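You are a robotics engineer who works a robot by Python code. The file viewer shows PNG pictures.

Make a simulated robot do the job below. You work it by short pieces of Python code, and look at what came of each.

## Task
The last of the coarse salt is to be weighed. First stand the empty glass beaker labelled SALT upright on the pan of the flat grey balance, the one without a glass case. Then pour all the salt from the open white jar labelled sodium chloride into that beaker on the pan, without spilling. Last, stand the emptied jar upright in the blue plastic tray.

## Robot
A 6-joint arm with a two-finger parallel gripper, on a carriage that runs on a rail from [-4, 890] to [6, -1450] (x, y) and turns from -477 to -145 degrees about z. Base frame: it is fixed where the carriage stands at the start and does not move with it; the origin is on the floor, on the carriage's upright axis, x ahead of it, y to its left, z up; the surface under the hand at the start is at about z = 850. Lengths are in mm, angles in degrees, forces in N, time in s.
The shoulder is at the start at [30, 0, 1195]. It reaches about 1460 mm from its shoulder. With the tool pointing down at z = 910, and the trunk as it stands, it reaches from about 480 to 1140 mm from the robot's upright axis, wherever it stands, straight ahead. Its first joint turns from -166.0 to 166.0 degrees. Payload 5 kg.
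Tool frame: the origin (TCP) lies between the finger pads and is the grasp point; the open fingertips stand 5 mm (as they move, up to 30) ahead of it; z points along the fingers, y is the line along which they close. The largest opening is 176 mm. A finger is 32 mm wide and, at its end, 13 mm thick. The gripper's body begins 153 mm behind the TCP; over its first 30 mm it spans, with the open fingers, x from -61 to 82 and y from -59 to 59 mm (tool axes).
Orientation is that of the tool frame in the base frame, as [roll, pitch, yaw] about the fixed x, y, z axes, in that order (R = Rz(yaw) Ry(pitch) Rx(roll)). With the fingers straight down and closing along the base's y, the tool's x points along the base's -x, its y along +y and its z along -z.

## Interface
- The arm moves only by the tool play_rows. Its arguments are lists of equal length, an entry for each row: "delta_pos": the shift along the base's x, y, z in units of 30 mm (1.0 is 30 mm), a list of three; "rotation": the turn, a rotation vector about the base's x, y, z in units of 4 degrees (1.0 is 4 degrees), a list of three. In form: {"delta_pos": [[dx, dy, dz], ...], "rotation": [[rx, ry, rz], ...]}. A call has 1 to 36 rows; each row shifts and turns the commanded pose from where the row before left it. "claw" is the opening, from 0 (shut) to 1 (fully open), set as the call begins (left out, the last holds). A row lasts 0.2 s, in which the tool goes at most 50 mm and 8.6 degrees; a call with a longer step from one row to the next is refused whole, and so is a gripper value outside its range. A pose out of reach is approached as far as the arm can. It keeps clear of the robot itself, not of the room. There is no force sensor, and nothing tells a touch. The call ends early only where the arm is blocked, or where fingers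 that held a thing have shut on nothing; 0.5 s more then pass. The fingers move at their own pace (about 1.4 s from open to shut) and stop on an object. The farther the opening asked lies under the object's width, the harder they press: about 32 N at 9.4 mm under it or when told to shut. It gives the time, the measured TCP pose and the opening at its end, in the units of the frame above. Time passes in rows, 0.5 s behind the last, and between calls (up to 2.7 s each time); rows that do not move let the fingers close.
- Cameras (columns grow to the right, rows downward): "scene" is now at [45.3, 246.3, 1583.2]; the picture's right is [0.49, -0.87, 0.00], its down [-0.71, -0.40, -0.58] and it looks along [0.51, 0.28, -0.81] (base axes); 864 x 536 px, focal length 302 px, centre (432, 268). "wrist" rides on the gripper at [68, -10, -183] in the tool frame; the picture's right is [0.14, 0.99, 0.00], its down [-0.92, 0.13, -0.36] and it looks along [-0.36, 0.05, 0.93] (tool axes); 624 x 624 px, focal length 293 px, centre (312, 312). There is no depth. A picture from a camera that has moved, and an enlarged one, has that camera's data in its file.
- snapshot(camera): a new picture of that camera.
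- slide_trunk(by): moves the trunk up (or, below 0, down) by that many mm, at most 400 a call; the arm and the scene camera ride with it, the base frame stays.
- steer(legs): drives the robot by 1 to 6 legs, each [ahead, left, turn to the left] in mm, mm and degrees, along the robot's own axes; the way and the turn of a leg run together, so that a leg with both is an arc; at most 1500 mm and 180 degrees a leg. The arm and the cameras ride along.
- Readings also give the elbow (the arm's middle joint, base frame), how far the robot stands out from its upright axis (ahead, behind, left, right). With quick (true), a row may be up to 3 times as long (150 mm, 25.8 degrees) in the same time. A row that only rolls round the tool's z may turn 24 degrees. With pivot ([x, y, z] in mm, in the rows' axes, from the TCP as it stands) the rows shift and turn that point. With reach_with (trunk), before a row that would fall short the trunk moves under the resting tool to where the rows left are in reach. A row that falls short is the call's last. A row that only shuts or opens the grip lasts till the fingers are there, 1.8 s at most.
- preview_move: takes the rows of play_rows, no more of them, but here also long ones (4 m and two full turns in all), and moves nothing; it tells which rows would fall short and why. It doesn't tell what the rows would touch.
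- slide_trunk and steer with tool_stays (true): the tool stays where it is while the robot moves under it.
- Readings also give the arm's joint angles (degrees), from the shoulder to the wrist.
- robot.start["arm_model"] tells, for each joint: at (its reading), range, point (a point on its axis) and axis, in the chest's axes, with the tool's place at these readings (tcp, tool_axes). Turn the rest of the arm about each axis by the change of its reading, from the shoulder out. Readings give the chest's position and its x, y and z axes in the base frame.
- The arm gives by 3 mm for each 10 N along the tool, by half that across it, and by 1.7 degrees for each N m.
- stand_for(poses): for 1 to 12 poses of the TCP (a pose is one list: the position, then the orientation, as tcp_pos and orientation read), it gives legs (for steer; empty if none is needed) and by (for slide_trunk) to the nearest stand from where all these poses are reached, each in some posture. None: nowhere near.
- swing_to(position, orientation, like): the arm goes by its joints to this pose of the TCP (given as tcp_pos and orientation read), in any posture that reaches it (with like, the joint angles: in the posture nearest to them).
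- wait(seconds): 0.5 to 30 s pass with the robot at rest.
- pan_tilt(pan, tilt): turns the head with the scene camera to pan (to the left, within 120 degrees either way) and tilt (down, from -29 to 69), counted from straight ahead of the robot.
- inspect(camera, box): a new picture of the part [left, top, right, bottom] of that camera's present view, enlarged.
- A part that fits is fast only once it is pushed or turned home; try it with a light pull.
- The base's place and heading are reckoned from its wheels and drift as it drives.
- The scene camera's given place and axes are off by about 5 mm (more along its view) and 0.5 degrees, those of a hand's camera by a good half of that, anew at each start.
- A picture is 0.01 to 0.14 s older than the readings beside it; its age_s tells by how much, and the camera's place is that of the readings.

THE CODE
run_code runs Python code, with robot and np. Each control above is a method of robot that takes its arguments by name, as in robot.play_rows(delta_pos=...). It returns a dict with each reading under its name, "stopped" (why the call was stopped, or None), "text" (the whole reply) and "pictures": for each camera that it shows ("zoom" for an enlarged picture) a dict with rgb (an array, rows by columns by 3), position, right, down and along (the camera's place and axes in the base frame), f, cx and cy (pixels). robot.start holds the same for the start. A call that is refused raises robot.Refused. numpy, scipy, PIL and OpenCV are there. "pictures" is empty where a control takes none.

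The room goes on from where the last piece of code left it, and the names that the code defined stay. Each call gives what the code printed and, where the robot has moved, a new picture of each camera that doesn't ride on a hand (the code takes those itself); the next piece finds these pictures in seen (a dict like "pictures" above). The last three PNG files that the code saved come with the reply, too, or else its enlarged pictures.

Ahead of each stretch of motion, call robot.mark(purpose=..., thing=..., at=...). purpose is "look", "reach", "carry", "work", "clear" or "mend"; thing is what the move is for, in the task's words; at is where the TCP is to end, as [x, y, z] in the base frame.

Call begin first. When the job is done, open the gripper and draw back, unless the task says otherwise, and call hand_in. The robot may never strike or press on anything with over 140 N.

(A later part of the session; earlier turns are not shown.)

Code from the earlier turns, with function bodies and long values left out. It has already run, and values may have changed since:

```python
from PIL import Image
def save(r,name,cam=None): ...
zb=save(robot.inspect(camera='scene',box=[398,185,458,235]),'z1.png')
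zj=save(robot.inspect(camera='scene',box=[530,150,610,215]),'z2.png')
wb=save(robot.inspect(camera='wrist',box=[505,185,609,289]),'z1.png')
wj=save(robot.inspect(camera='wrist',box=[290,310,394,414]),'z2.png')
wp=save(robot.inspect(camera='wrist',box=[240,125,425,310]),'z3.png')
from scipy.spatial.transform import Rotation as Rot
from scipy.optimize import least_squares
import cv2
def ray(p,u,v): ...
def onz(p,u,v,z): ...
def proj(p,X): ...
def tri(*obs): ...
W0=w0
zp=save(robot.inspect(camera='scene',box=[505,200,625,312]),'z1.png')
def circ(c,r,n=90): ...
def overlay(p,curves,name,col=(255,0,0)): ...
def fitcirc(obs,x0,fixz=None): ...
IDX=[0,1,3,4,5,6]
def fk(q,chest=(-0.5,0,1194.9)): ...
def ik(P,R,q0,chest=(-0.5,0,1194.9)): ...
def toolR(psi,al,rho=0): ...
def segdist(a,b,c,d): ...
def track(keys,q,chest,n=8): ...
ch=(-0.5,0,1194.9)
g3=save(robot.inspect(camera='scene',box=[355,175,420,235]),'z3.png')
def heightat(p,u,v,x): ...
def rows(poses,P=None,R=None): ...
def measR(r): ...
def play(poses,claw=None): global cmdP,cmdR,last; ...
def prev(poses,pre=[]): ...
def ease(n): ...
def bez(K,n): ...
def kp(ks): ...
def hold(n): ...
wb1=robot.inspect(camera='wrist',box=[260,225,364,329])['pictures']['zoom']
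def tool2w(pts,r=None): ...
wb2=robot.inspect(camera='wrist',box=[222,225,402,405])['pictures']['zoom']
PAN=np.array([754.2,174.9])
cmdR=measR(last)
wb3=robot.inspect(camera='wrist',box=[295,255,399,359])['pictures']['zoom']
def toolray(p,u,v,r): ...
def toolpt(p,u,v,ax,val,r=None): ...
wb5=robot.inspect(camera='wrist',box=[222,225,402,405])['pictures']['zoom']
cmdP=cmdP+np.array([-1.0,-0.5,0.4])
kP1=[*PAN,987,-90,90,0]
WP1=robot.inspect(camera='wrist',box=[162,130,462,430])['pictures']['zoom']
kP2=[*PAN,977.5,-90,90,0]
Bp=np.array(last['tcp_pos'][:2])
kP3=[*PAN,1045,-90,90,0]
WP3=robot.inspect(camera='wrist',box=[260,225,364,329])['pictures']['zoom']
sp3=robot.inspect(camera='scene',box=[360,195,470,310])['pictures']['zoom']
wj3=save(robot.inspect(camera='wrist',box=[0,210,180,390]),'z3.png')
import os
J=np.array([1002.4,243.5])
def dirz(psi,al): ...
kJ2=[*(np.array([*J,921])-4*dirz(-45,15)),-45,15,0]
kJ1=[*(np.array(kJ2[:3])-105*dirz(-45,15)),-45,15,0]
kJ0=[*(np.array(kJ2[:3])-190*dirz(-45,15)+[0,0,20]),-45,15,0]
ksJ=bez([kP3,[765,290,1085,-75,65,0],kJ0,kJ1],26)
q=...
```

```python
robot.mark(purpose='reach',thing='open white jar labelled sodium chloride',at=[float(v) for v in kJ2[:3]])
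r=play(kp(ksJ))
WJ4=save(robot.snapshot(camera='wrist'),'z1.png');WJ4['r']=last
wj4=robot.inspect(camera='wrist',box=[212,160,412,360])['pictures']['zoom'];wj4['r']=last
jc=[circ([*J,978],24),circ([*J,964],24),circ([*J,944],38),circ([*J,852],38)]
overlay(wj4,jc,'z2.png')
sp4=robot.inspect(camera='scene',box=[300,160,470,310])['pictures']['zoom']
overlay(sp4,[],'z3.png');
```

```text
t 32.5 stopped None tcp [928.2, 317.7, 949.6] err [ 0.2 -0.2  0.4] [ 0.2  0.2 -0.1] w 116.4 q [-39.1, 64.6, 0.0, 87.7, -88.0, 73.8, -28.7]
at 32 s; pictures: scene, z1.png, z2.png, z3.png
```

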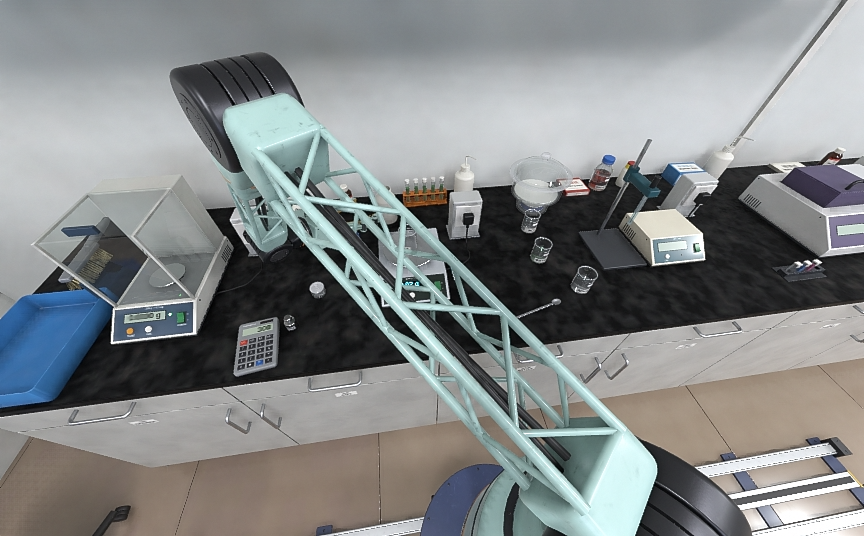

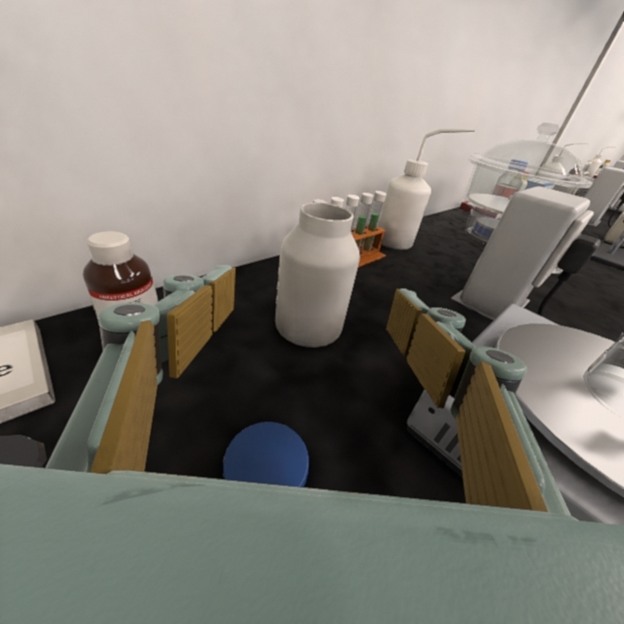

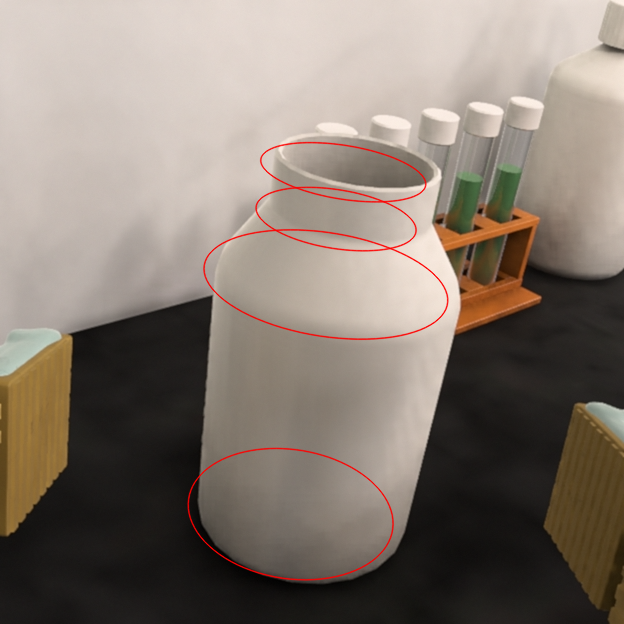

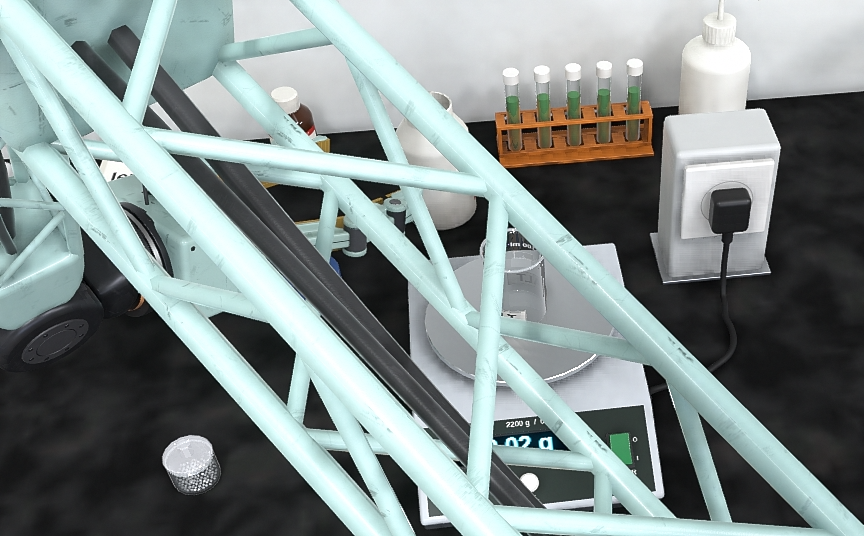

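```python
wj5=robot.inspect(camera='wrist',box=[270,185,374,289])['pictures']['zoom'];wj5['r']=last
overlay(wj5,[],'z1.png')
wj6=robot.inspect(camera='wrist',box=[260,260,364,364])['pictures']['zoom'];wj6['r']=last
overlay(wj6,[],'z2.png')
overlay(WP3,[],'z3.png')
for p_ in (wb,wj,wp,W0): p_['r']=robot.start
for p_ in (wb,wb1,wb2,WP1,WP3,wj5):
    R=measR(p_['r']);print(np.round(R.T@(p_['position']-np.array(p_['r']['tcp_pos'])),2).tolist(),np.round(R.T@p_['along'],4).tolist(),np.round(R.T@p_['right'],4).tolist())
```

```text
[69.22, -8.6, -183.18] [-0.3607, 0.0487, 0.9314] [0.1379, 0.9904, 0.0016]
[68.18, -9.01, -184.08] [-0.3601, 0.0501, 0.9316] [0.1404, 0.99, 0.0011]
[68.24, -9.77, -182.06] [-0.3581, 0.0508, 0.9323] [0.141, 0.99, 0.0001]
[66.94, -9.7, -183.87] [-0.3582, 0.0481, 0.9324] [0.1381, 0.9904, 0.0019]
[68.23, -7.7, -182.57] [-0.3595, 0.0487, 0.9319] [0.1379, 0.9904, 0.0014]
[66.97, -10.2, -183.8] [-0.3575, 0.0475, 0.9328] [0.139, 0.9903, 0.0028]
at 32 s; pictures: z1.png, z2.png, z3.png
```

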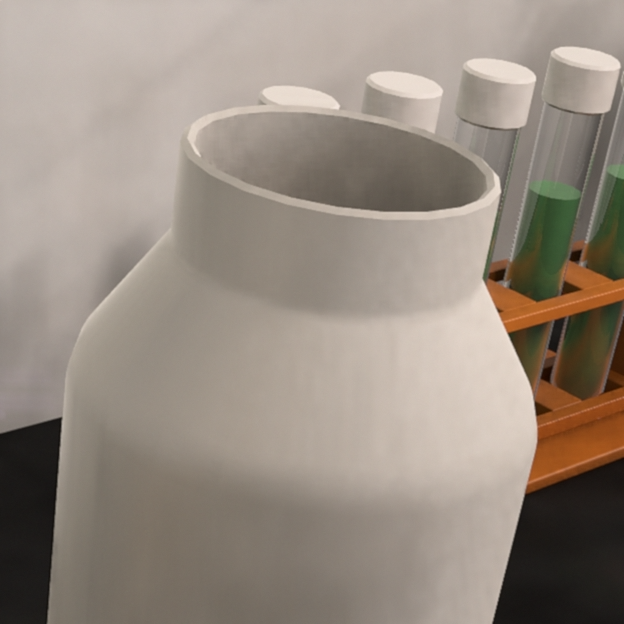

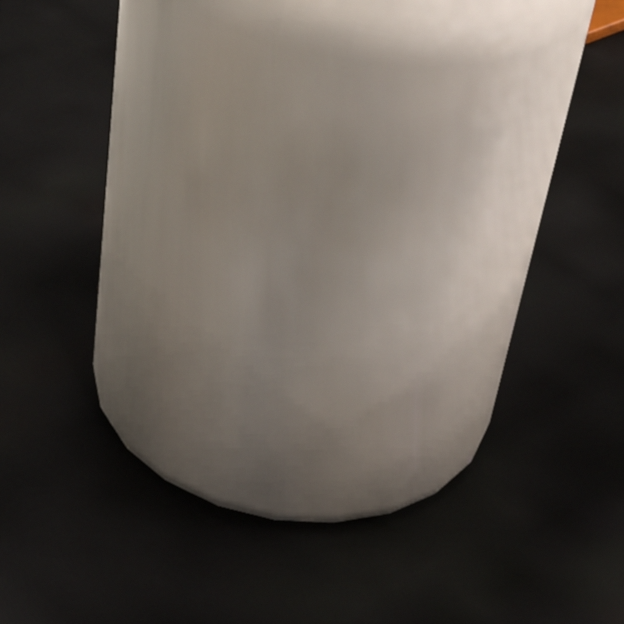

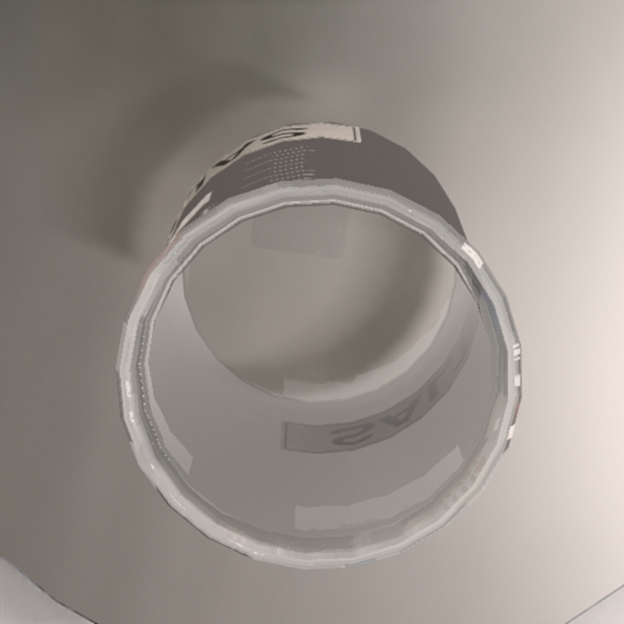

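```python
def corr(p,x):
    M=np.stack([p['right'],p['down'],p['along']],1);U,_,Vt=np.linalg.svd(M);M=U@Vt
    M2=M@Rot.from_rotvec(np.radians(x[3:6])).as_matrix()
    q=dict(p);q['position']=np.array(p['position'])+M@x[:3];q['right'],q['down'],q['along']=M2.T;return q
def cres(p,pts,c,r):
    uv=proj(p,circ(c,r,721));out=[]
    cen=uv.mean(0);dist=np.linalg.norm(np.array(c)-p['position'])
    for a in pts:
        i=np.argmin(np.linalg.norm(uv[:-1]-a,axis=1));t=uv[i+1]-uv[i];n=np.array([t[1],-t[0]]);n/=np.linalg.norm(n)
        if n@(uv[i]-cen)<0:n=-n
        out.append(n@(np.array(a)-uv[i])*dist/p['f'])
    return out
OBS=[('w',wj,'J',[(251,428),(396,425),(323,366),(320,488)]),
('w',wj3,'J',[(36,350),(97,282),(225,395),(163,455)]),
('w',wj5,'J',[(181,138),(262,106),(501,188),(415,220),(362,114),(280,203)]),
('s',zj,'J',[(424,130),(551,152),(475,102),(500,177)]),
('s',g3,'J',[(339,131),(461,126),(402,94),(398,163)]),
('s',zb,'B0',[(335,192),(525,190),(432,124),(428,256)]),
('w',wb,'B0',[(485,285),(412,221),(290,345),(355,409)]),
('w',wb1,'B0',[(118,335),(507,335),(313,151),(313,529)]),
('w',WP3,'B1',[(117,372),(522,375),(322,179),(318,569)]),
('s',zp,'P',[(322,158),(410,78),(611,208),(505,288)]),
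('w',wp,'P',[(143,405),(450,400),(300,248),(292,559)]),
('w',WP1,'P',[(115,290),(521,290),(315,92)]),
('s',sp3,'P',[(285,252),(532,245),(408,336)])]
ca=np.array([-0.359,0.049,0.932]);ca/=np.linalg.norm(ca);cr=np.array([0.139,0.9903,0.0015]);cr-=ca*(cr@ca);cr/=np.linalg.norm(cr)
CAMT=dict(position=np.array([68,-9.4,-183.3]),along=ca,right=cr,down=np.cross(ca,cr))
def intool(p): q=dict(p);q.update(CAMT);return q
def unpack(x): return {'J':(x[12:15],x[15]),'B0':(x[16:19],x[19]),'B1':(x[20:23],x[19]),'P':(x[23:26],x[26])}
def bres(x):
    C=unpack(x);out=[]
    for cam,p,n,pts in OBS:
        out+=list(np.array(cres(corr(p,x[:6] if cam=='w' else x[6:12]),pts,*C[n]))/(0.5 if cam=='w' else 1.5))
    pt=corr(intool(wb2),x[:6]);a=onz(pt,203,162,27);b=onz(pt,452,196,27)
    pt=corr(intool(wb3),x[:6]);c=onz(pt,327,158,27);d=onz(pt,280,392,27)
    out+=[(a[1]+b[1])/2/0.3,(c[0]+d[0])/2/0.5,(x[22]-x[18]-71.5)/1.0]
    out+=list(x[:3]/2.5)+list(x[3:6]/0.3)+list(x[6:9]/5)+list(x[9:12]/0.5)
    return out
x0=np.r_[np.zeros(12),1002,243,979,24,676,612,921,28.3,755,176,992,754,175,921,85]
s=least_squares(bres,x0,diff_step=None,x_scale=1.0);XB=s.x
print(np.round(XB[:12],2).tolist());print(unpack(XB));print(s.fun)
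def tcp_from_cam(p):
    M=np.stack([p['right'],p['down'],p['along']],1);Mt=np.stack([CAMT['right'],CAMT['down'],CAMT['along']],1)
    R=Rot.from_matrix(M@Mt.T).as_matrix();return p['position']-R@CAMT['position'],R
for p_ in (wb,wb1,wb2,wb5,WP1,WP3,wj5):print(tcp_from_cam(p_)[0],p_['r']['tcp_pos'])
Jc=XB[12:15]
jc=[circ(Jc,24),circ(Jc-[0,0,16],24),circ(Jc-[0,0,38],37.7),circ([*Jc[:2],852],37.7)]
Image.fromarray(np.hstack([overlay(corr(wj5,XB[:6]),jc,None),overlay(corr(wj6,XB[:6]),jc,None)])).save('z1.png')
```

```text
[-0.9, -0.91, -1.5, -0.05, -0.08, 0.17, -1.5, 0.3, -2.83, -0.01, 0.13, -0.07]
{'J': (array([1000.7,  241.2,  981.9]), np.float64(24.135112795811995)), 'B0': (array([676.7, 613.2, 920.1]), np.float64(28.516532141608916)), 'B1': (array([754.9, 176.8, 991.6]), np.float64(28.516532141608916)), 'P': (array([753.5, 173.4, 923. ]), np.float64(84.65919779015955))}
[-0.5 -0.  -0.7 -0.1 -1.2  1.6 -0.9  1.2  0.   0.4  0.2  0.2  0.5  0.3
  0.1 -0.3 -0.2 -0.1  0.2 -0.1 -0.   0.1 -0.4  0.3  0.4 -0.2 -0.  -0.5
  0.3 -0.8  0.1  0.5  0.2  0.7 -0.  -0.   0.1  0.1  0.3  0.1  0.2  0.3
 -0.1 -0.3  0.  -0.5  0.9  0.3 -0.4 -0.4 -0.1  0.1 -0.1 -0.6  0.  -0.4
 -0.4 -0.6 -0.2 -0.3  0.6 -0.3  0.1 -0.6 -0.   0.3 -0.1]
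[ 741.6  143.8 1290.3] [742.5, 143.1, 1290.3]
[675.6 614.2 986.4] [676.0, 613.7, 985.5]
[675.8 612.1 916.6] [676.1, 612.4, 917.9]
[675.1 610.7 908.3] [675.1, 609.8, 907.0]
[754.2 176.2 987.8] [753.7, 175.3, 987.3]
[ 754.7  175.3 1045.1] [756.3, 175.4, 1045.8]
[928.6 318.9 949. ] [928.2, 317.7, 949.6]
at 32 s; pictures: z1.png
```

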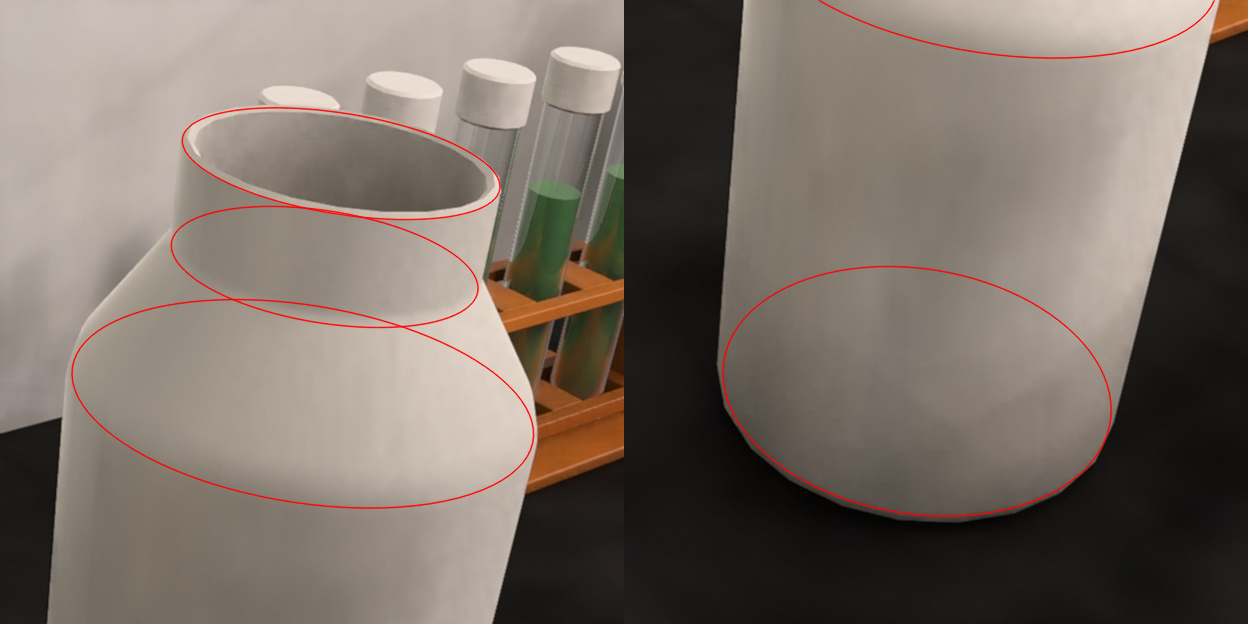

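```python
J=np.array([1000.3,240.9])
kJ2=[*(np.array([*J,921])-4*dirz(-45,15)),-45,15,0]
robot.mark(purpose='reach',thing='open white jar labelled sodium chloride',at=[float(v) for v in kJ2[:3]])
r=play(kp(bez([kJ1,kJ2],9)))
wj7=robot.inspect(camera='wrist',box=[187,160,437,410])['pictures']['zoom'];wj7['r']=last
if not r['stopped']: r=play(hold(6),claw=0.0)
wj8=robot.inspect(camera='wrist',box=[187,160,437,410])['pictures']['zoom'];wj8['r']=last
jc=[circ([*J,981.5],24.2),circ([*J,967.5],24.2),circ([*J,946.5],38.2),circ([*J,852],38.2)]
Image.fromarray(np.hstack([overlay(corr(wj7,XB[:6]),jc,None),overlay(corr(wj8,XB[:6]),jc,None)])).save('z1.png')
wj9=save(robot.inspect(camera='wrist',box=[274,160,378,264]),'z2.png');wj9['r']=last
```

```text
t 34.5 stopped None tcp [999.4, 244.5, 922.1] err [1.8 0.9 0.1] [ 0.2  0.2 -0.1] w 116.4 q [-32.4, 67.4, 0.0, 84.4, -93.7, 70.6, -29.2]
t 36.5 stopped None tcp [999.5, 244.5, 922.2] err [1.9 0.9 0.2] [ 0.1  0.1 -0. ] w 72.4 q [-32.4, 67.4, 0.0, 84.4, -93.7, 70.7, -29.3]
at 37 s; pictures: scene, z1.png, z2.png
```

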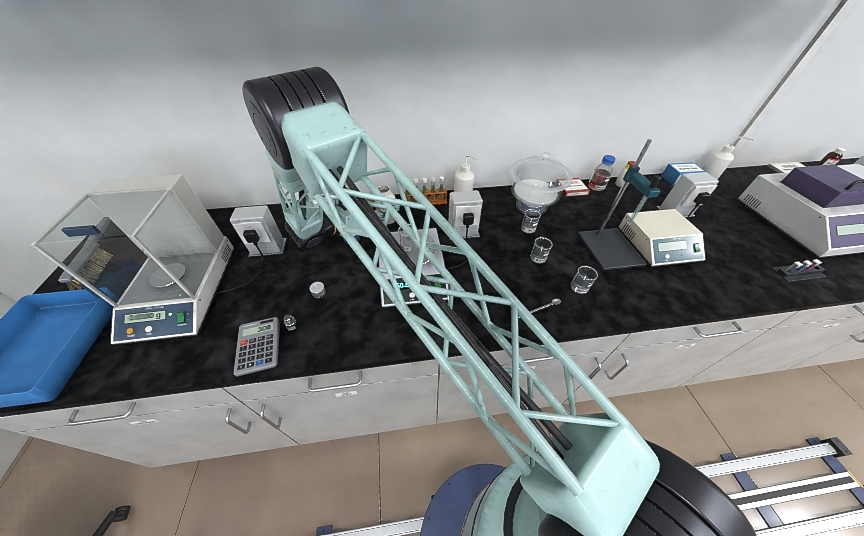

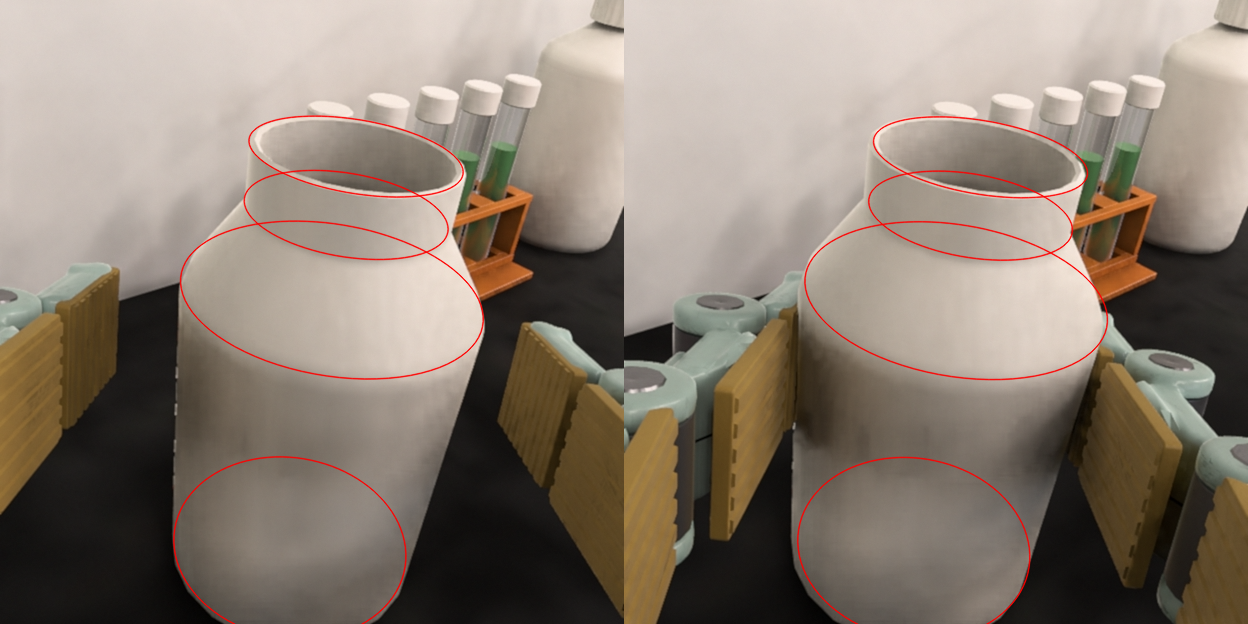

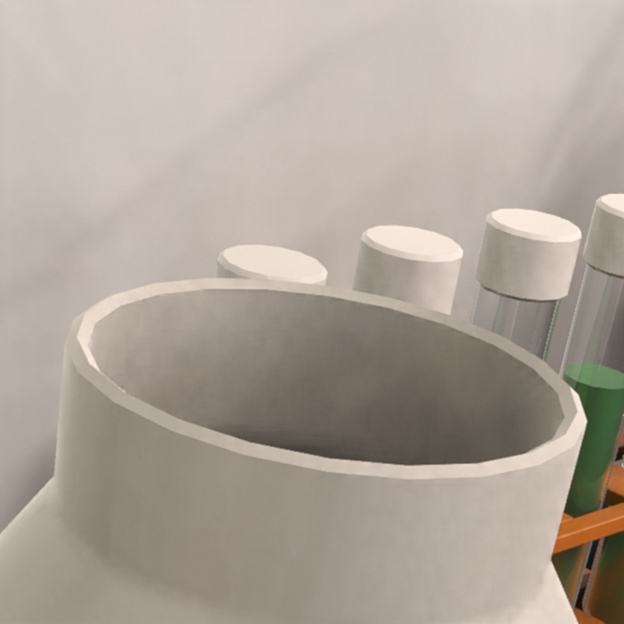

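```python
Pg,Rg=tcp_from_cam(wj9);print(Pg,Rot.from_matrix(Rg@cmdR.T).as_rotvec(degrees=True))
pts9=[(65,343),(225,278),(586,420),(425,478),(385,295),(240,454)]
s=least_squares(lambda x:cres(corr(wj9,XB[:6]),pts9,x,24.15),[*J,981]);print(s.x,s.fun)
Mw=s.x
print(Rg.T@(Mw-Pg))
Mt=Rg.T@((Mw+np.array([1001.0,241.7,981.7]))/2-Pg);At=Rg.T@np.array([0,0,1.0]);print(Mt,np.round(At,3).tolist())
At=np.array([np.cos(np.radians(15)),0,-np.sin(np.radians(15))])
BC=np.array([754.8,176.7,992.5])
E1=np.array([0,1.0,0]);E2=np.cross(At,E1)
prof=[(h,24.2) for h in np.arange(0,14,1.5)]+[(14+t*21,24.2+14*t) for t in np.linspace(0,1,16)]+[(h,38.2) for h in np.linspace(38,131.5,16)]
an=np.radians(np.arange(0,360,5))
JP=np.vstack([Mt-h*At+r_*(np.outer(np.cos(an),E1)+np.outer(np.sin(an),E2)) for h,r_ in prof])
def boxpts(x,y,z,n=5): return np.array(np.meshgrid(np.linspace(*x,n),np.linspace(*y,n),np.linspace(*z,n))).reshape(3,-1).T
GP=np.vstack([boxpts((-16,16),(s_*36,s_*54),(-10,30)) for s_ in(1,-1)]+[boxpts((-20,20),(s_*36,s_*70),(-153,-5)) for s_ in(1,-1)]+[boxpts((-61,50),(-62,62),(-240,-153)),boxpts((50,100),(-30,10),(-225,-175)),boxpts((-65,65),(-65,65),(-400,-240))])
def dcyl(X,c,r,top): 
    return np.hypot(np.maximum(np.linalg.norm(X[:,:2]-c[:2],axis=1)-r,0),np.maximum(X[:,2]-top,0)).min()
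def dbox(X,lo,hi): return np.linalg.norm(np.maximum(np.maximum(np.array(lo)-X,X-np.array(hi)),0),axis=1).min()
def dbeaker(X):
    rr=np.linalg.norm(X[:,:2]-BC[:2],axis=1)
    return (np.hypot(rr-26.7,np.maximum(X[:,2]-(BC[2]-1.8),0))-1.8).min()
def clear(P,R):
    Xj=P+JP@R.T;Xg=P+GP@R.T;X=np.vstack([Xj,Xg])
    return np.array([dbeaker(Xj),dbeaker(Xg),dcyl(X,PAN,85,923),dbox(X,(574,75,850),(854,275,906)),X[:,2].min()-850,min(dcyl(X,np.array([665,466]),22,895),dcyl(X,np.array([558,527]),16,905))])
PSI=-55
def alpha(rho): return float(np.interp(rho,[0,30,60,90,120,150,180],[15,13,8,1.5,-4.5,-8.5,-10]))
def tilt(R): return np.degrees(np.arccos((R@At)[2]))
def lip_pose(rho,s_,h):
    R=toolR(PSI,alpha(rho),rho);a=R@At;th=np.arccos(a[2]);d=np.array([a[0],a[1],0]);d/=np.linalg.norm(d)
    e=np.cos(th)*d-np.sin(th)*np.array([0,0,1])
    return BC+s_*d+[0,0,h]-24.2*e-R@Mt,R
def sfun(th): return float(np.interp(th,[60,80,100,125,145,160,175],[-15,-13,-11,-11,-13,-17,-22]))
for rho in range(60,180,8):
    R=toolR(PSI,alpha(rho),rho);th=tilt(R);a=R@At
    for h in np.arange(30,-15,-0.5):
        if clear(*lip_pose(rho,sfun(th),h))[0]<4: break
    print(rho,round(th),round(np.degrees(np.arctan2(a[1],a[0]))),round(sfun(th),1),h+.5,lip_pose(rho,sfun(th),h+.5)[0],clear(*lip_pose(rho,sfun(th),h+.5)))
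```

```text
[998.6 243.8 921.7] [ 0.2  0.2 -0.2]
[998.7 243.9 982.4] [-0.1  0.1 -0.1  0.1  0.3  0.2]
[ 58.6  -0.1 -15.9]
[ 58.6  -0.2 -14.3] [0.965, 0.0, -0.263]
60 59 -158 -15.0 18.5 [ 827.5  207.9 1000.6] [ 4.1 -0.6  8.3 25.3 81.3 56.6]
68 67 -159 -14.3 13.5 [ 828.1  206.8 1004.8] [ 4.1  4.6 10.3 27.3 83.3 56.5]
76 75 -159 -13.5 10.5 [ 827.2  205.5 1011. ] [ 4.3 11.8 15.8 32.8 88.8 61.5]
84 83 -160 -12.7 7.5 [ 825.   204.  1017.1] [ 4.  18.5 22.8 39.7 95.7 67.8]
92 92 -160 -11.8 5.5 [ 821.5  202.4 1023.8] [  4.3  23.4  30.2  47.2 103.2  60.4]
100 100 -160 -11.0 3.0 [ 816.8  200.5 1029.5] [  4.   23.7  33.4  50.4 100.7  48.6]
108 108 -160 -11.0 1.0 [ 811.7  198.7 1035. ] [ 4.5 24.3 36.6 53.4 88.5 35.7]
116 116 -160 -11.0 -1.5 [ 805.6  196.7 1039.2] [ 4.2 24.5 40.1 56.2 76.6 23.5]
124 124 -160 -11.0 -3.5 [ 798.8  194.4 1042.8] [ 4.4 24.5 44.9 56.3 67.8 14.5]
132 132 -160 -11.7 -6.0 [ 792.1  191.9 1044.9] [ 4.  24.6 49.9 48.5 61.1  8.1]
140 140 -160 -12.5 -7.0 [ 785.   189.3 1047.3] [ 4.2 25.3 56.3 40.2 56.5  5.7]
148 148 -160 -13.8 -5.5 [ 778.1  186.5 1051. ] [ 4.2 28.3 64.  35.3 55.1  6.8]
156 156 -162 -15.9 -3.5 [ 772.   183.7 1054. ] [ 4.3 32.4 66.  33.7 58.   9.1]
164 163 -167 -18.1 -1.5 [ 766.2  180.7 1055.8] [ 4.3 36.4 68.  32.7 62.5 13.1]
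172 171 180 -20.5 0.5 [ 760.8  177.9 1056.6] [ 4.1 40.5 69.7 28.6 67.5 18.1]
at 37 s; pictures: none, as the robot has not moved
```

```python
def bres2(x):
    out=bres(x[:27]);lat=np.array([0.707,0.707,0])*x[27]
    out+=list(np.array(cres(corr(wj9,x[:6]),pts9,x[12:15]+lat,x[15]))/0.3)+[(x[27]-1.3)/0.4]
    return out
s=least_squares(bres2,np.r_[XB,1.3]);XB2=s.x;print(np.round(XB2[:12],2).tolist(),unpack(XB2),s.fun[-7:])
Mw=XB2[12:15]+np.array([0.707,0.707,0])*XB2[27];print('Mt',Rg.T@(Mw-Pg),Mt)
def alpha(rho): return float(np.interp(rho,[0,30,60,90,120,150,180],[15,13,8,2,-3,-6,-7]))
P78,R78=lip_pose(78,-15,15)
k78=[*P78,PSI,alpha(78),78]
ksC=bez([kJ2,[*kJ2[:2],1000,-45,15,0],[965,238,1040,-47,15,0],[872,217,1035,PSI,10,52],k78],24)
pathC=kp(ksC)
for k,p_ in list(zip(ksC,pathC))[1::2]:print(k,clear(*p_))
prev(pathC)
ok=min(clear(*p_)[:4].min() for p_ in pathC)>6
print(ok)
if ok:
    robot.mark(purpose='carry',thing='open white jar labelled sodium chloride',at=[float(v) for v in P78])
    r=play(pathC[:4])
    wj10=robot.inspect(camera='wrist',box=[274,160,378,264])['pictures']['zoom'];wj10['r']=last
    Image.fromarray(np.hstack([wj9['rgb'],wj10['rgb']])).save('z1.png')
```

```text
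[-0.95, -1.64, -0.95, -0.14, -0.08, 0.13, -1.26, 0.62, -2.58, -0.01, 0.13, -0.08] {'J': (array([1000.5,  241.2,  981.7]), np.float64(24.25280561548736)), 'B0': (array([676.7, 613.1, 919.2]), np.float64(28.52669138938154)), 'B1': (array([755. , 176.7, 990.8]), np.float64(28.52669138938154)), 'P': (array([753.7, 173.2, 922.5]), np.float64(84.62497536368929))} [ 0.1  0.   1.   1.   0.7  1.3 -1.4]
Mt [ 58.7  -0.2 -12.7] [ 58.6  -0.2 -14.3]
[997.5 243.6 927.3 -45.   15.    0. ] [185.9 120.6  67.5  33.9   6.1  63.3]
[996.7 243.5 941.9 -45.1  15.    0.1] [185.  120.   71.6  43.7  20.7  77.6]
[993.1 242.8 962.8 -45.3  14.9   0.6] [181.2 117.6  78.6  55.   41.2  96.6]
[984.2 241.  985.5 -45.9  14.7   2.7] [171.9 112.2  85.1  71.1  62.6 111.9]
[ 967.7  237.7 1005.6  -47.1   14.2    8.1] [155.7 103.5  85.9  84.8  79.9 120.1]
[ 943.4  232.5 1020.   -48.9   13.1   17.9] [131.8  87.6  77.5  80.1  90.7 118.2]
[ 914.   226.  1027.3  -50.9   11.5   31.5] [100.8  63.1  61.3  70.8  96.7 105.8]
[ 884.2  219.2 1028.5  -52.8    9.5   46.6] [ 69.2  38.6  45.4  59.6 101.6  92.7]
[ 859.   213.3 1025.9  -54.1    7.6   60.3] [ 43.3  28.   34.   50.4 106.4  82.9]
[ 841.3  209.  1022.   -54.8    5.9   70.4] [ 24.   20.1  27.3  44.2 100.2  76. ]
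[ 831.5  206.6 1018.8  -55.     4.8   76.2] [12.7 16.3 23.8 40.8 96.8 71.6]
[ 828.4  205.8 1017.7  -55.     4.4   78. ] [ 9.1 15.2 22.7 39.7 95.7 69.9]
rows 24 max step 15.7 7.9
every row is in reach
True
t 37.9 stopped None tcp [996.6, 244.4, 942.5] err [-0.1  0.9  0.6] [0.1 0.1 0.1] w 72.4 q [-32.5, 65.8, 0.0, 85.4, -93.4, 70.7, -29.9]
at 38 s; pictures: scene, z1.png
```

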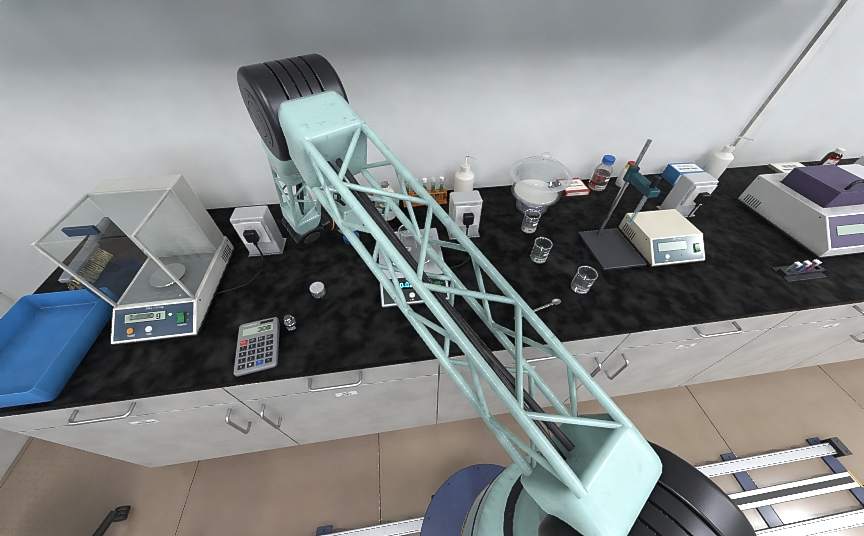

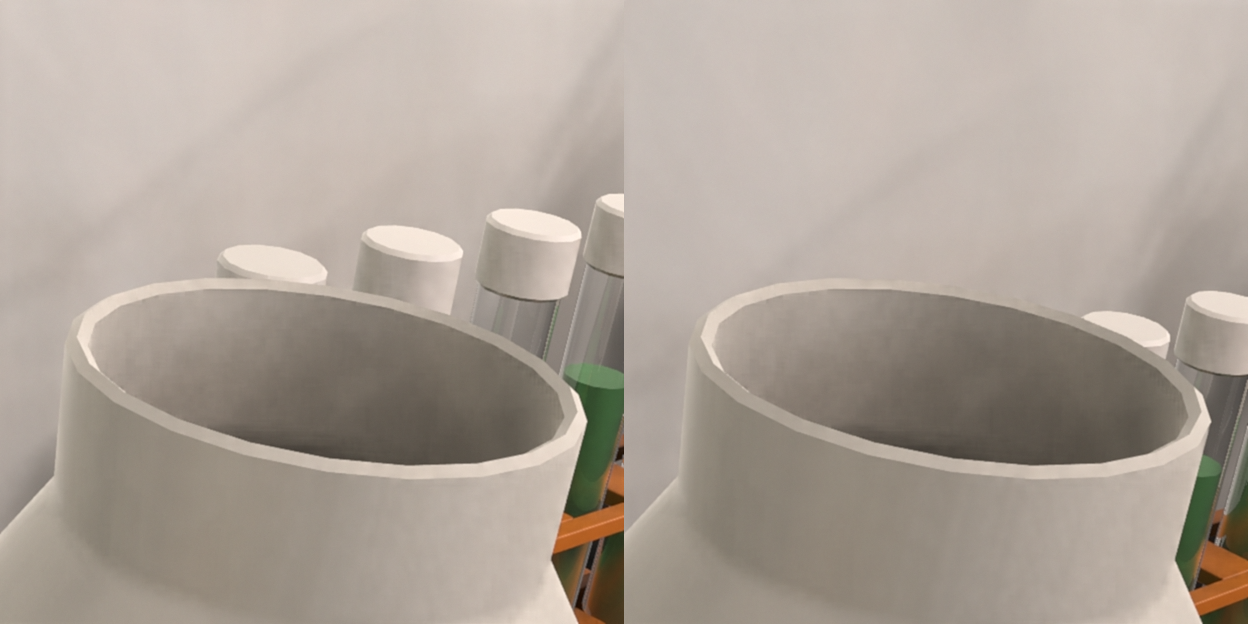

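```python
Mt=np.array([58.7,-0.2,-13.2]);BC=np.array([754.9,176.7,992.0])
P78,R78=lip_pose(78,-15,15)
k78=[*P78,PSI,alpha(78),78]
ksC2=bez([ksC[3],[995,243,1003,-45,15,0],[960,238,1038,-47,15,3],[872,217,1035,PSI,10,52],k78],24)
pathC=kp(ksC2);prev(pathC);print(np.min([clear(*p_) for p_ in pathC],axis=0))
r=play(pathC)
def jarcirc(P,R,h,r_):
    a=np.radians(np.arange(0,361,5));return P+(Mt-h*At+r_*(np.outer(np.cos(a),E1)+np.outer(np.sin(a),E2)))@R.T
def look(ov=True):
    global wz,sz,wfull
    wfull=robot.snapshot(camera='wrist')['pictures']['wrist']
    c=proj(corr(wfull,XB2[:6]),BC-[0,0,12])[0];c=np.clip(c,95,529).astype(int)
    wz=robot.inspect(camera='wrist',box=[int(c[0]-95),int(c[1]-95),int(c[0]+95),int(c[1]+95)])['pictures']['zoom']
    sz=robot.inspect(camera='scene',box=[355,175,465,310])['pictures']['zoom']
    P,R=tcp_from_cam(wz)
    cs=[circ(BC-[0,0,1],28.5),jarcirc(P,R,0,24.2)] if ov else []
    a=overlay(corr(wz,XB2[:6]),cs,None)
    uv=proj(wz,np.array([BC,BC-[0,0,30]]));d=uv[1]-uv[0];ang=np.degrees(np.arctan2(-d[0],d[1]))
    M=cv2.getRotationMatrix2D((312,312),ang,1.25);M[:,2]+=88
    Image.fromarray(np.hstack([cv2.warpAffine(a,M,(800,800),flags=cv2.INTER_CUBIC),cv2.warpAffine(np.asarray(wfull['rgb']),M,(800,800),flags=cv2.INTER_CUBIC)])).save('z1.png')
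    overlay(corr(sz,XB2[6:12]),cs,'z2.png')
look()
```

```text
rows 24 max step 15.3 7.7
every row is in reach
[ 9.  15.1 22.2 39.2 21.7 69.4]
t 43.0 stopped None tcp [829.3, 208.3, 1017.6] err [1.4 1.5 0.4] [-0.2  0.1 -0.3] w 72.4 q [-38.2, 60.6, 0.0, 101.3, -85.2, 87.0, 59.5]
at 43 s; pictures: scene, z1.png, z2.png
```

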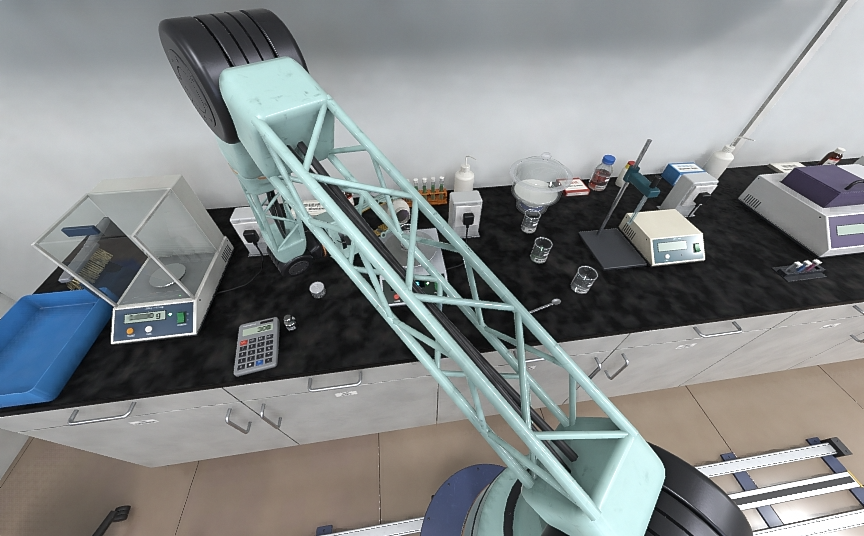

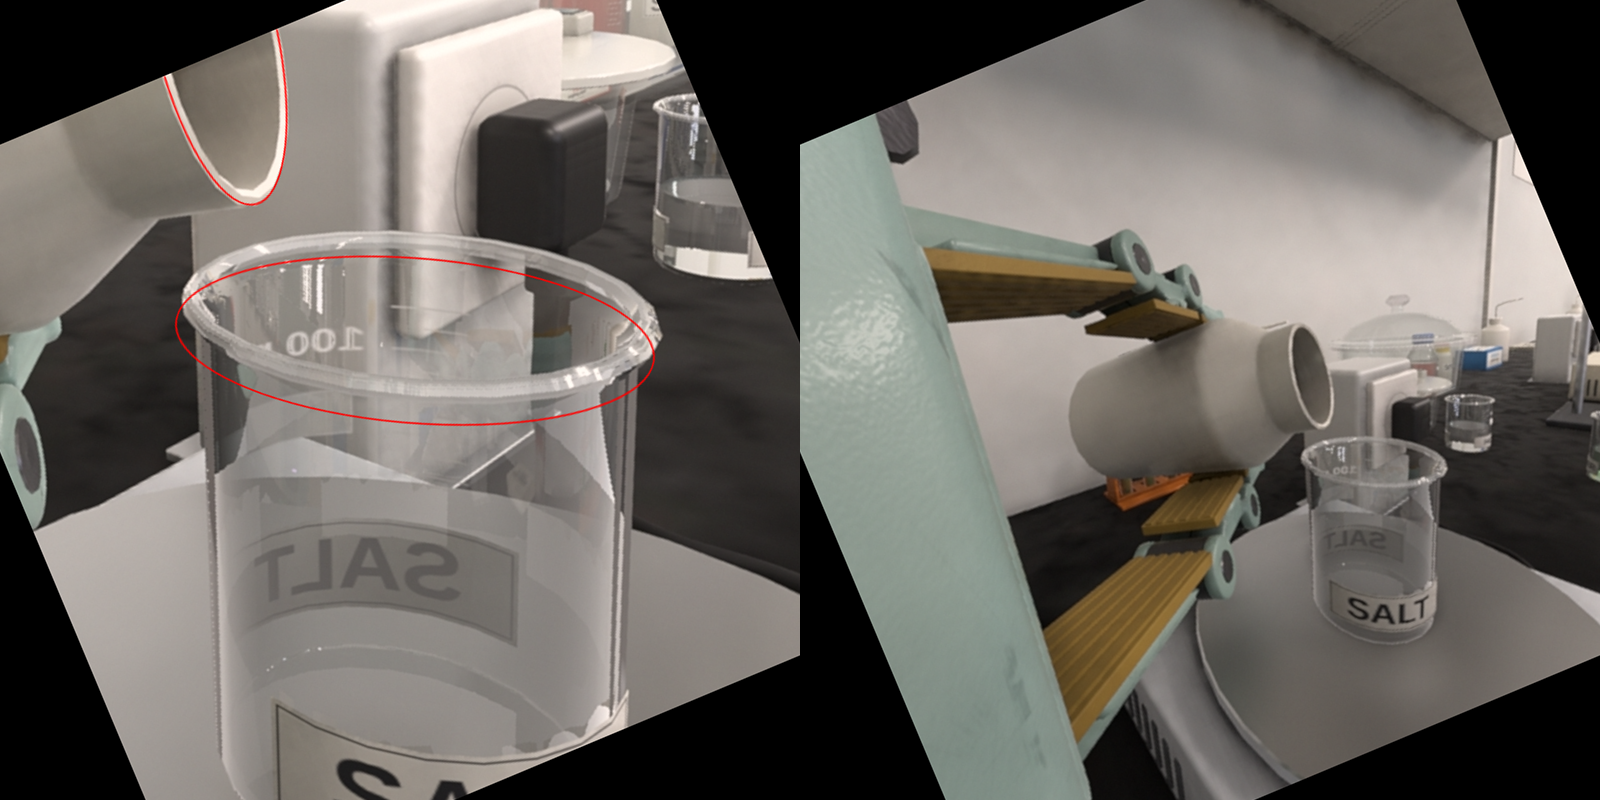

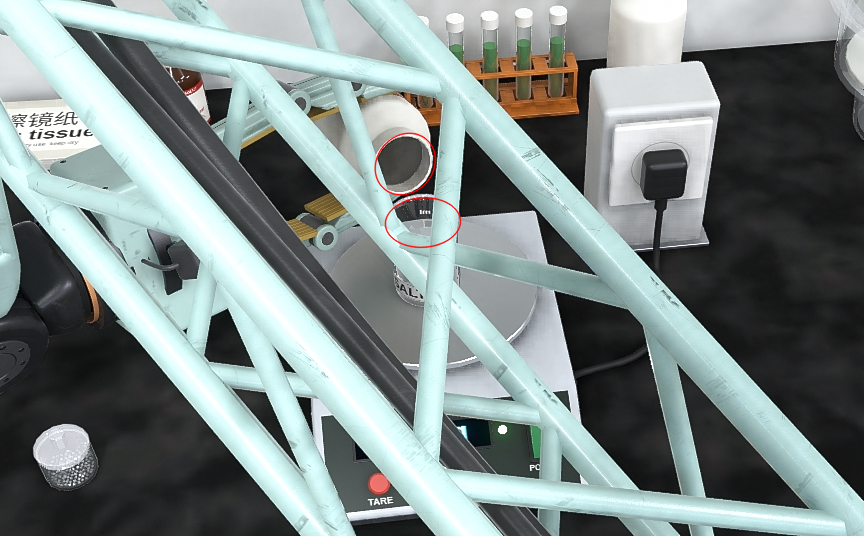

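```python
def unrot(p,pts):
    uv=proj(p,np.array([BC,BC-[0,0,30]]));d=uv[1]-uv[0];ang=np.degrees(np.arctan2(-d[0],d[1]))
    M=cv2.getRotationMatrix2D((312,312),ang,1.25);M[:,2]+=88;Mi=cv2.invertAffineTransform(M)
    return [tuple(Mi@np.array([u,v,1])) for u,v in pts]
wz78=wz;sz78=sz
pts78=unrot(wz,[(183,300),(662,335),(390,231),(455,399),(255,247),(580,270),(290,372),(590,387)])
for Rr in (27.0,27.3,27.6):
    s=least_squares(lambda x:np.array(cres(corr(wz78,XB2[:6]),pts78,x,Rr))-1.2,BC);print(Rr,s.x,s.fun)
P,R=tcp_from_cam(wz78);print('tcp from cam',P,'cmd',cmdP,Rot.from_matrix(R@cmdR.T).as_rotvec(degrees=True))
sz2=robot.inspect(camera='scene',box=[380,190,435,255])['pictures']['zoom']
overlay(corr(sz2,XB2[6:12]),[circ([754.3,176.5,994],28.5),jarcirc(P,R,0,24.2)],'z1.png');
```

```text
27.0 [753.8 176.4 994.3] [ 0.4  0.4  0.1 -0.3 -0.2 -1.  -0.8  0.1]
27.3 [754.6 174.8 993.7] [ 0.4  0.4  0.1 -0.3 -0.2 -1.  -0.8  0.1]
27.6 [755.5 173.3 993. ] [ 0.4  0.4  0.1 -0.2 -0.2 -1.  -0.8  0.1]
tcp from cam [ 828.7  208.2 1018. ] cmd [ 827.9  206.8 1017.2] [-0.1  0.2 -0.4]
at 44 s; pictures: z1.png
```

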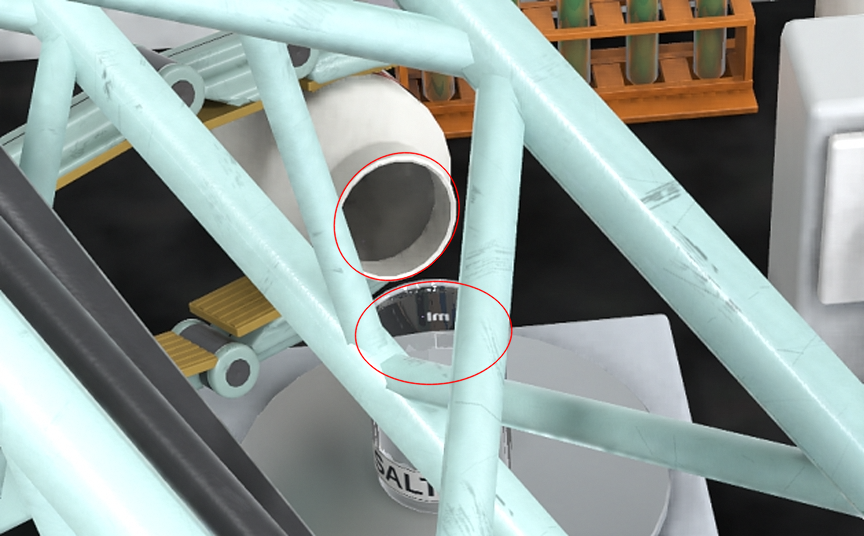

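```python
BC=np.array([754.2,175.7,995.0])
cmdP=cmdP+np.array([0.8,1.2,0.6])
def hfun(th): return float(np.interp(th,[77,83,92,100,108,116,124,132,140,148,156,163,171,180],[12,8.5,5.5,3.5,1.5,0,-1,-2,-2,-2,-1,0.5,2,5]))
def sfun(th): return float(np.interp(th,[77,90,100,125,145,160,175],[-16,-11.5,-10.5,-10.5,-13,-17,-22]))
def pour(rho):
    th=tilt(toolR(PSI,alpha(rho),rho));return lip_pose(rho,sfun(th),hfun(th))
print([round(clear(*pour(x))[0],1) for x in range(80,178,4)])
path=[pour(x) for x in [79.5,82,85,88,91,94,96.5,99,101,103,105]]
robot.mark(purpose='work',thing='pour the salt from the jar into the SALT beaker',at=[float(v) for v in pour(172)[0]])
r=play(path);look()
```

```text
[np.float64(6.7), np.float64(5.3), np.float64(4.5), np.float64(4.0), np.float64(4.1), np.float64(4.2), np.float64(4.5), np.float64(4.7), np.float64(5.1), np.float64(5.5), np.float64(6.1), np.float64(6.8), np.float64(7.4), np.float64(7.1), np.float64(6.8), np.float64(6.5), np.float64(6.2), np.float64(5.7), np.float64(5.5), np.float64(5.3), np.float64(5.2), np.float64(5.2), np.float64(5.1), np.float64(5.0), np.float64(5.0)]
t 46.7 stopped None tcp [812.7, 199.2, 1035.9] err [0.4 0.2 0. ] [-0.1  0.2 -0. ] w 72.4 q [-38.6, 60.6, 0.0, 103.9, -86.7, 91.4, 89.5]
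at 47 s; pictures: scene, z1.png, z2.png
```

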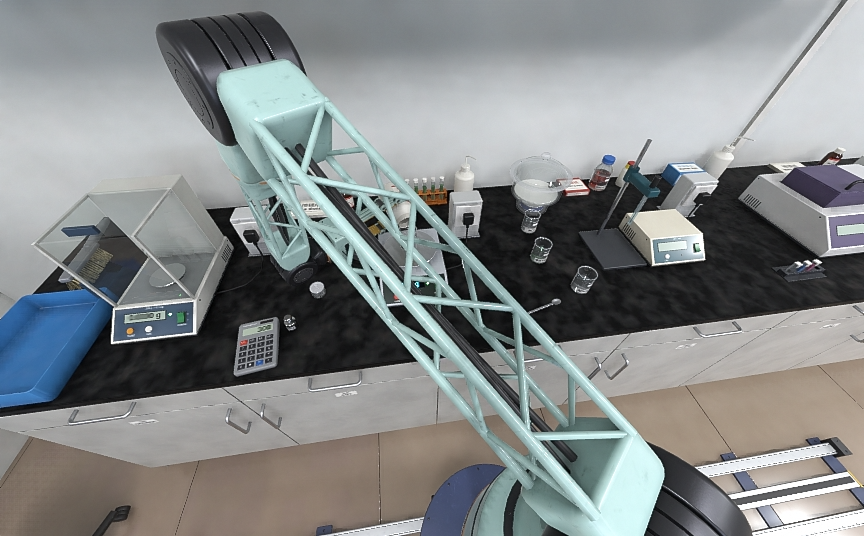

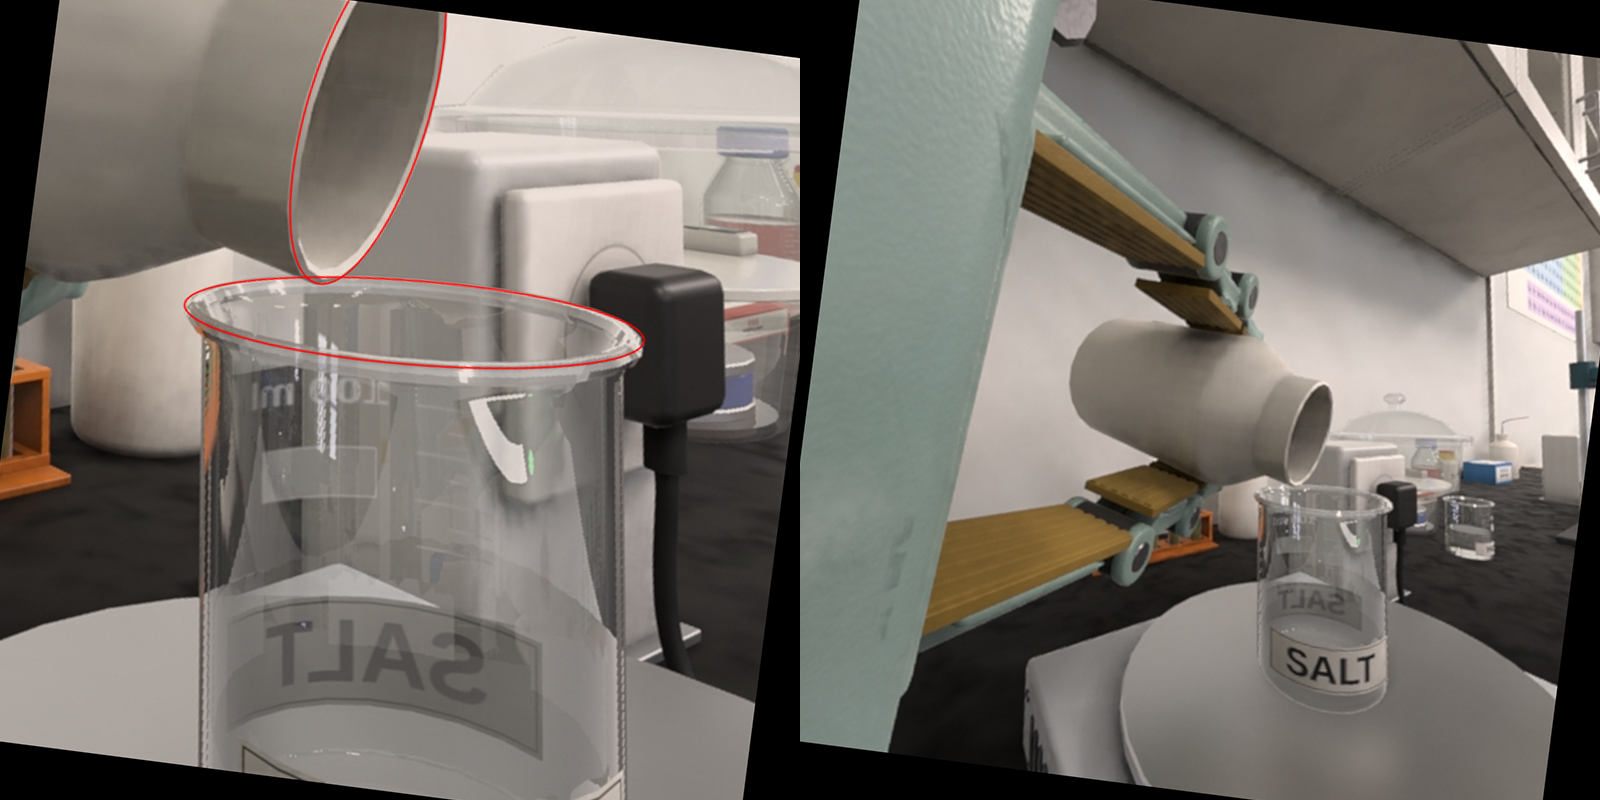

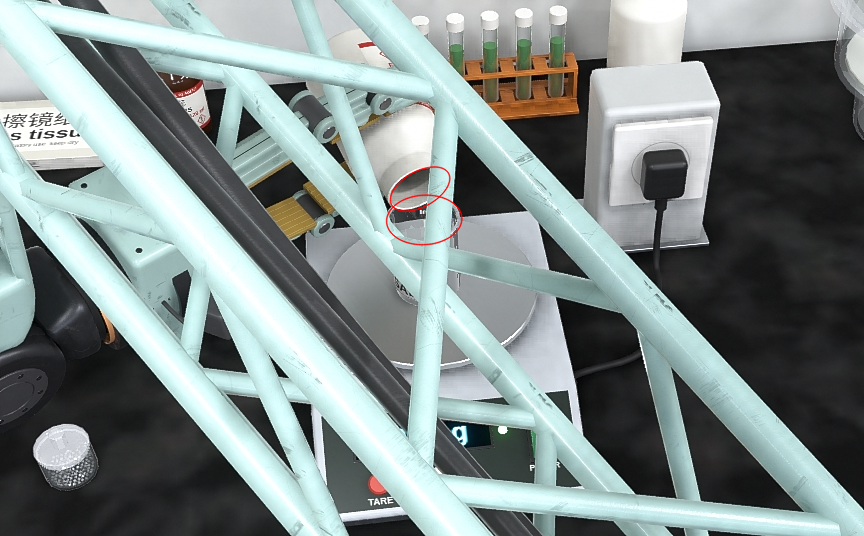

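```python
r=play([pour(x) for x in np.linspace(105,130,21)[1:]]);look(False)
```

```text
t 52.8 stopped None tcp [793.3, 190.9, 1050.3] err [ 0.2 -0.6 -0.1] [-0.2  0.2 -0.1] w 72.4 q [-38.9, 60.5, 0.0, 106.5, -86.9, 94.8, 116.8]
at 53 s; pictures: scene, z1.png, z2.png
```

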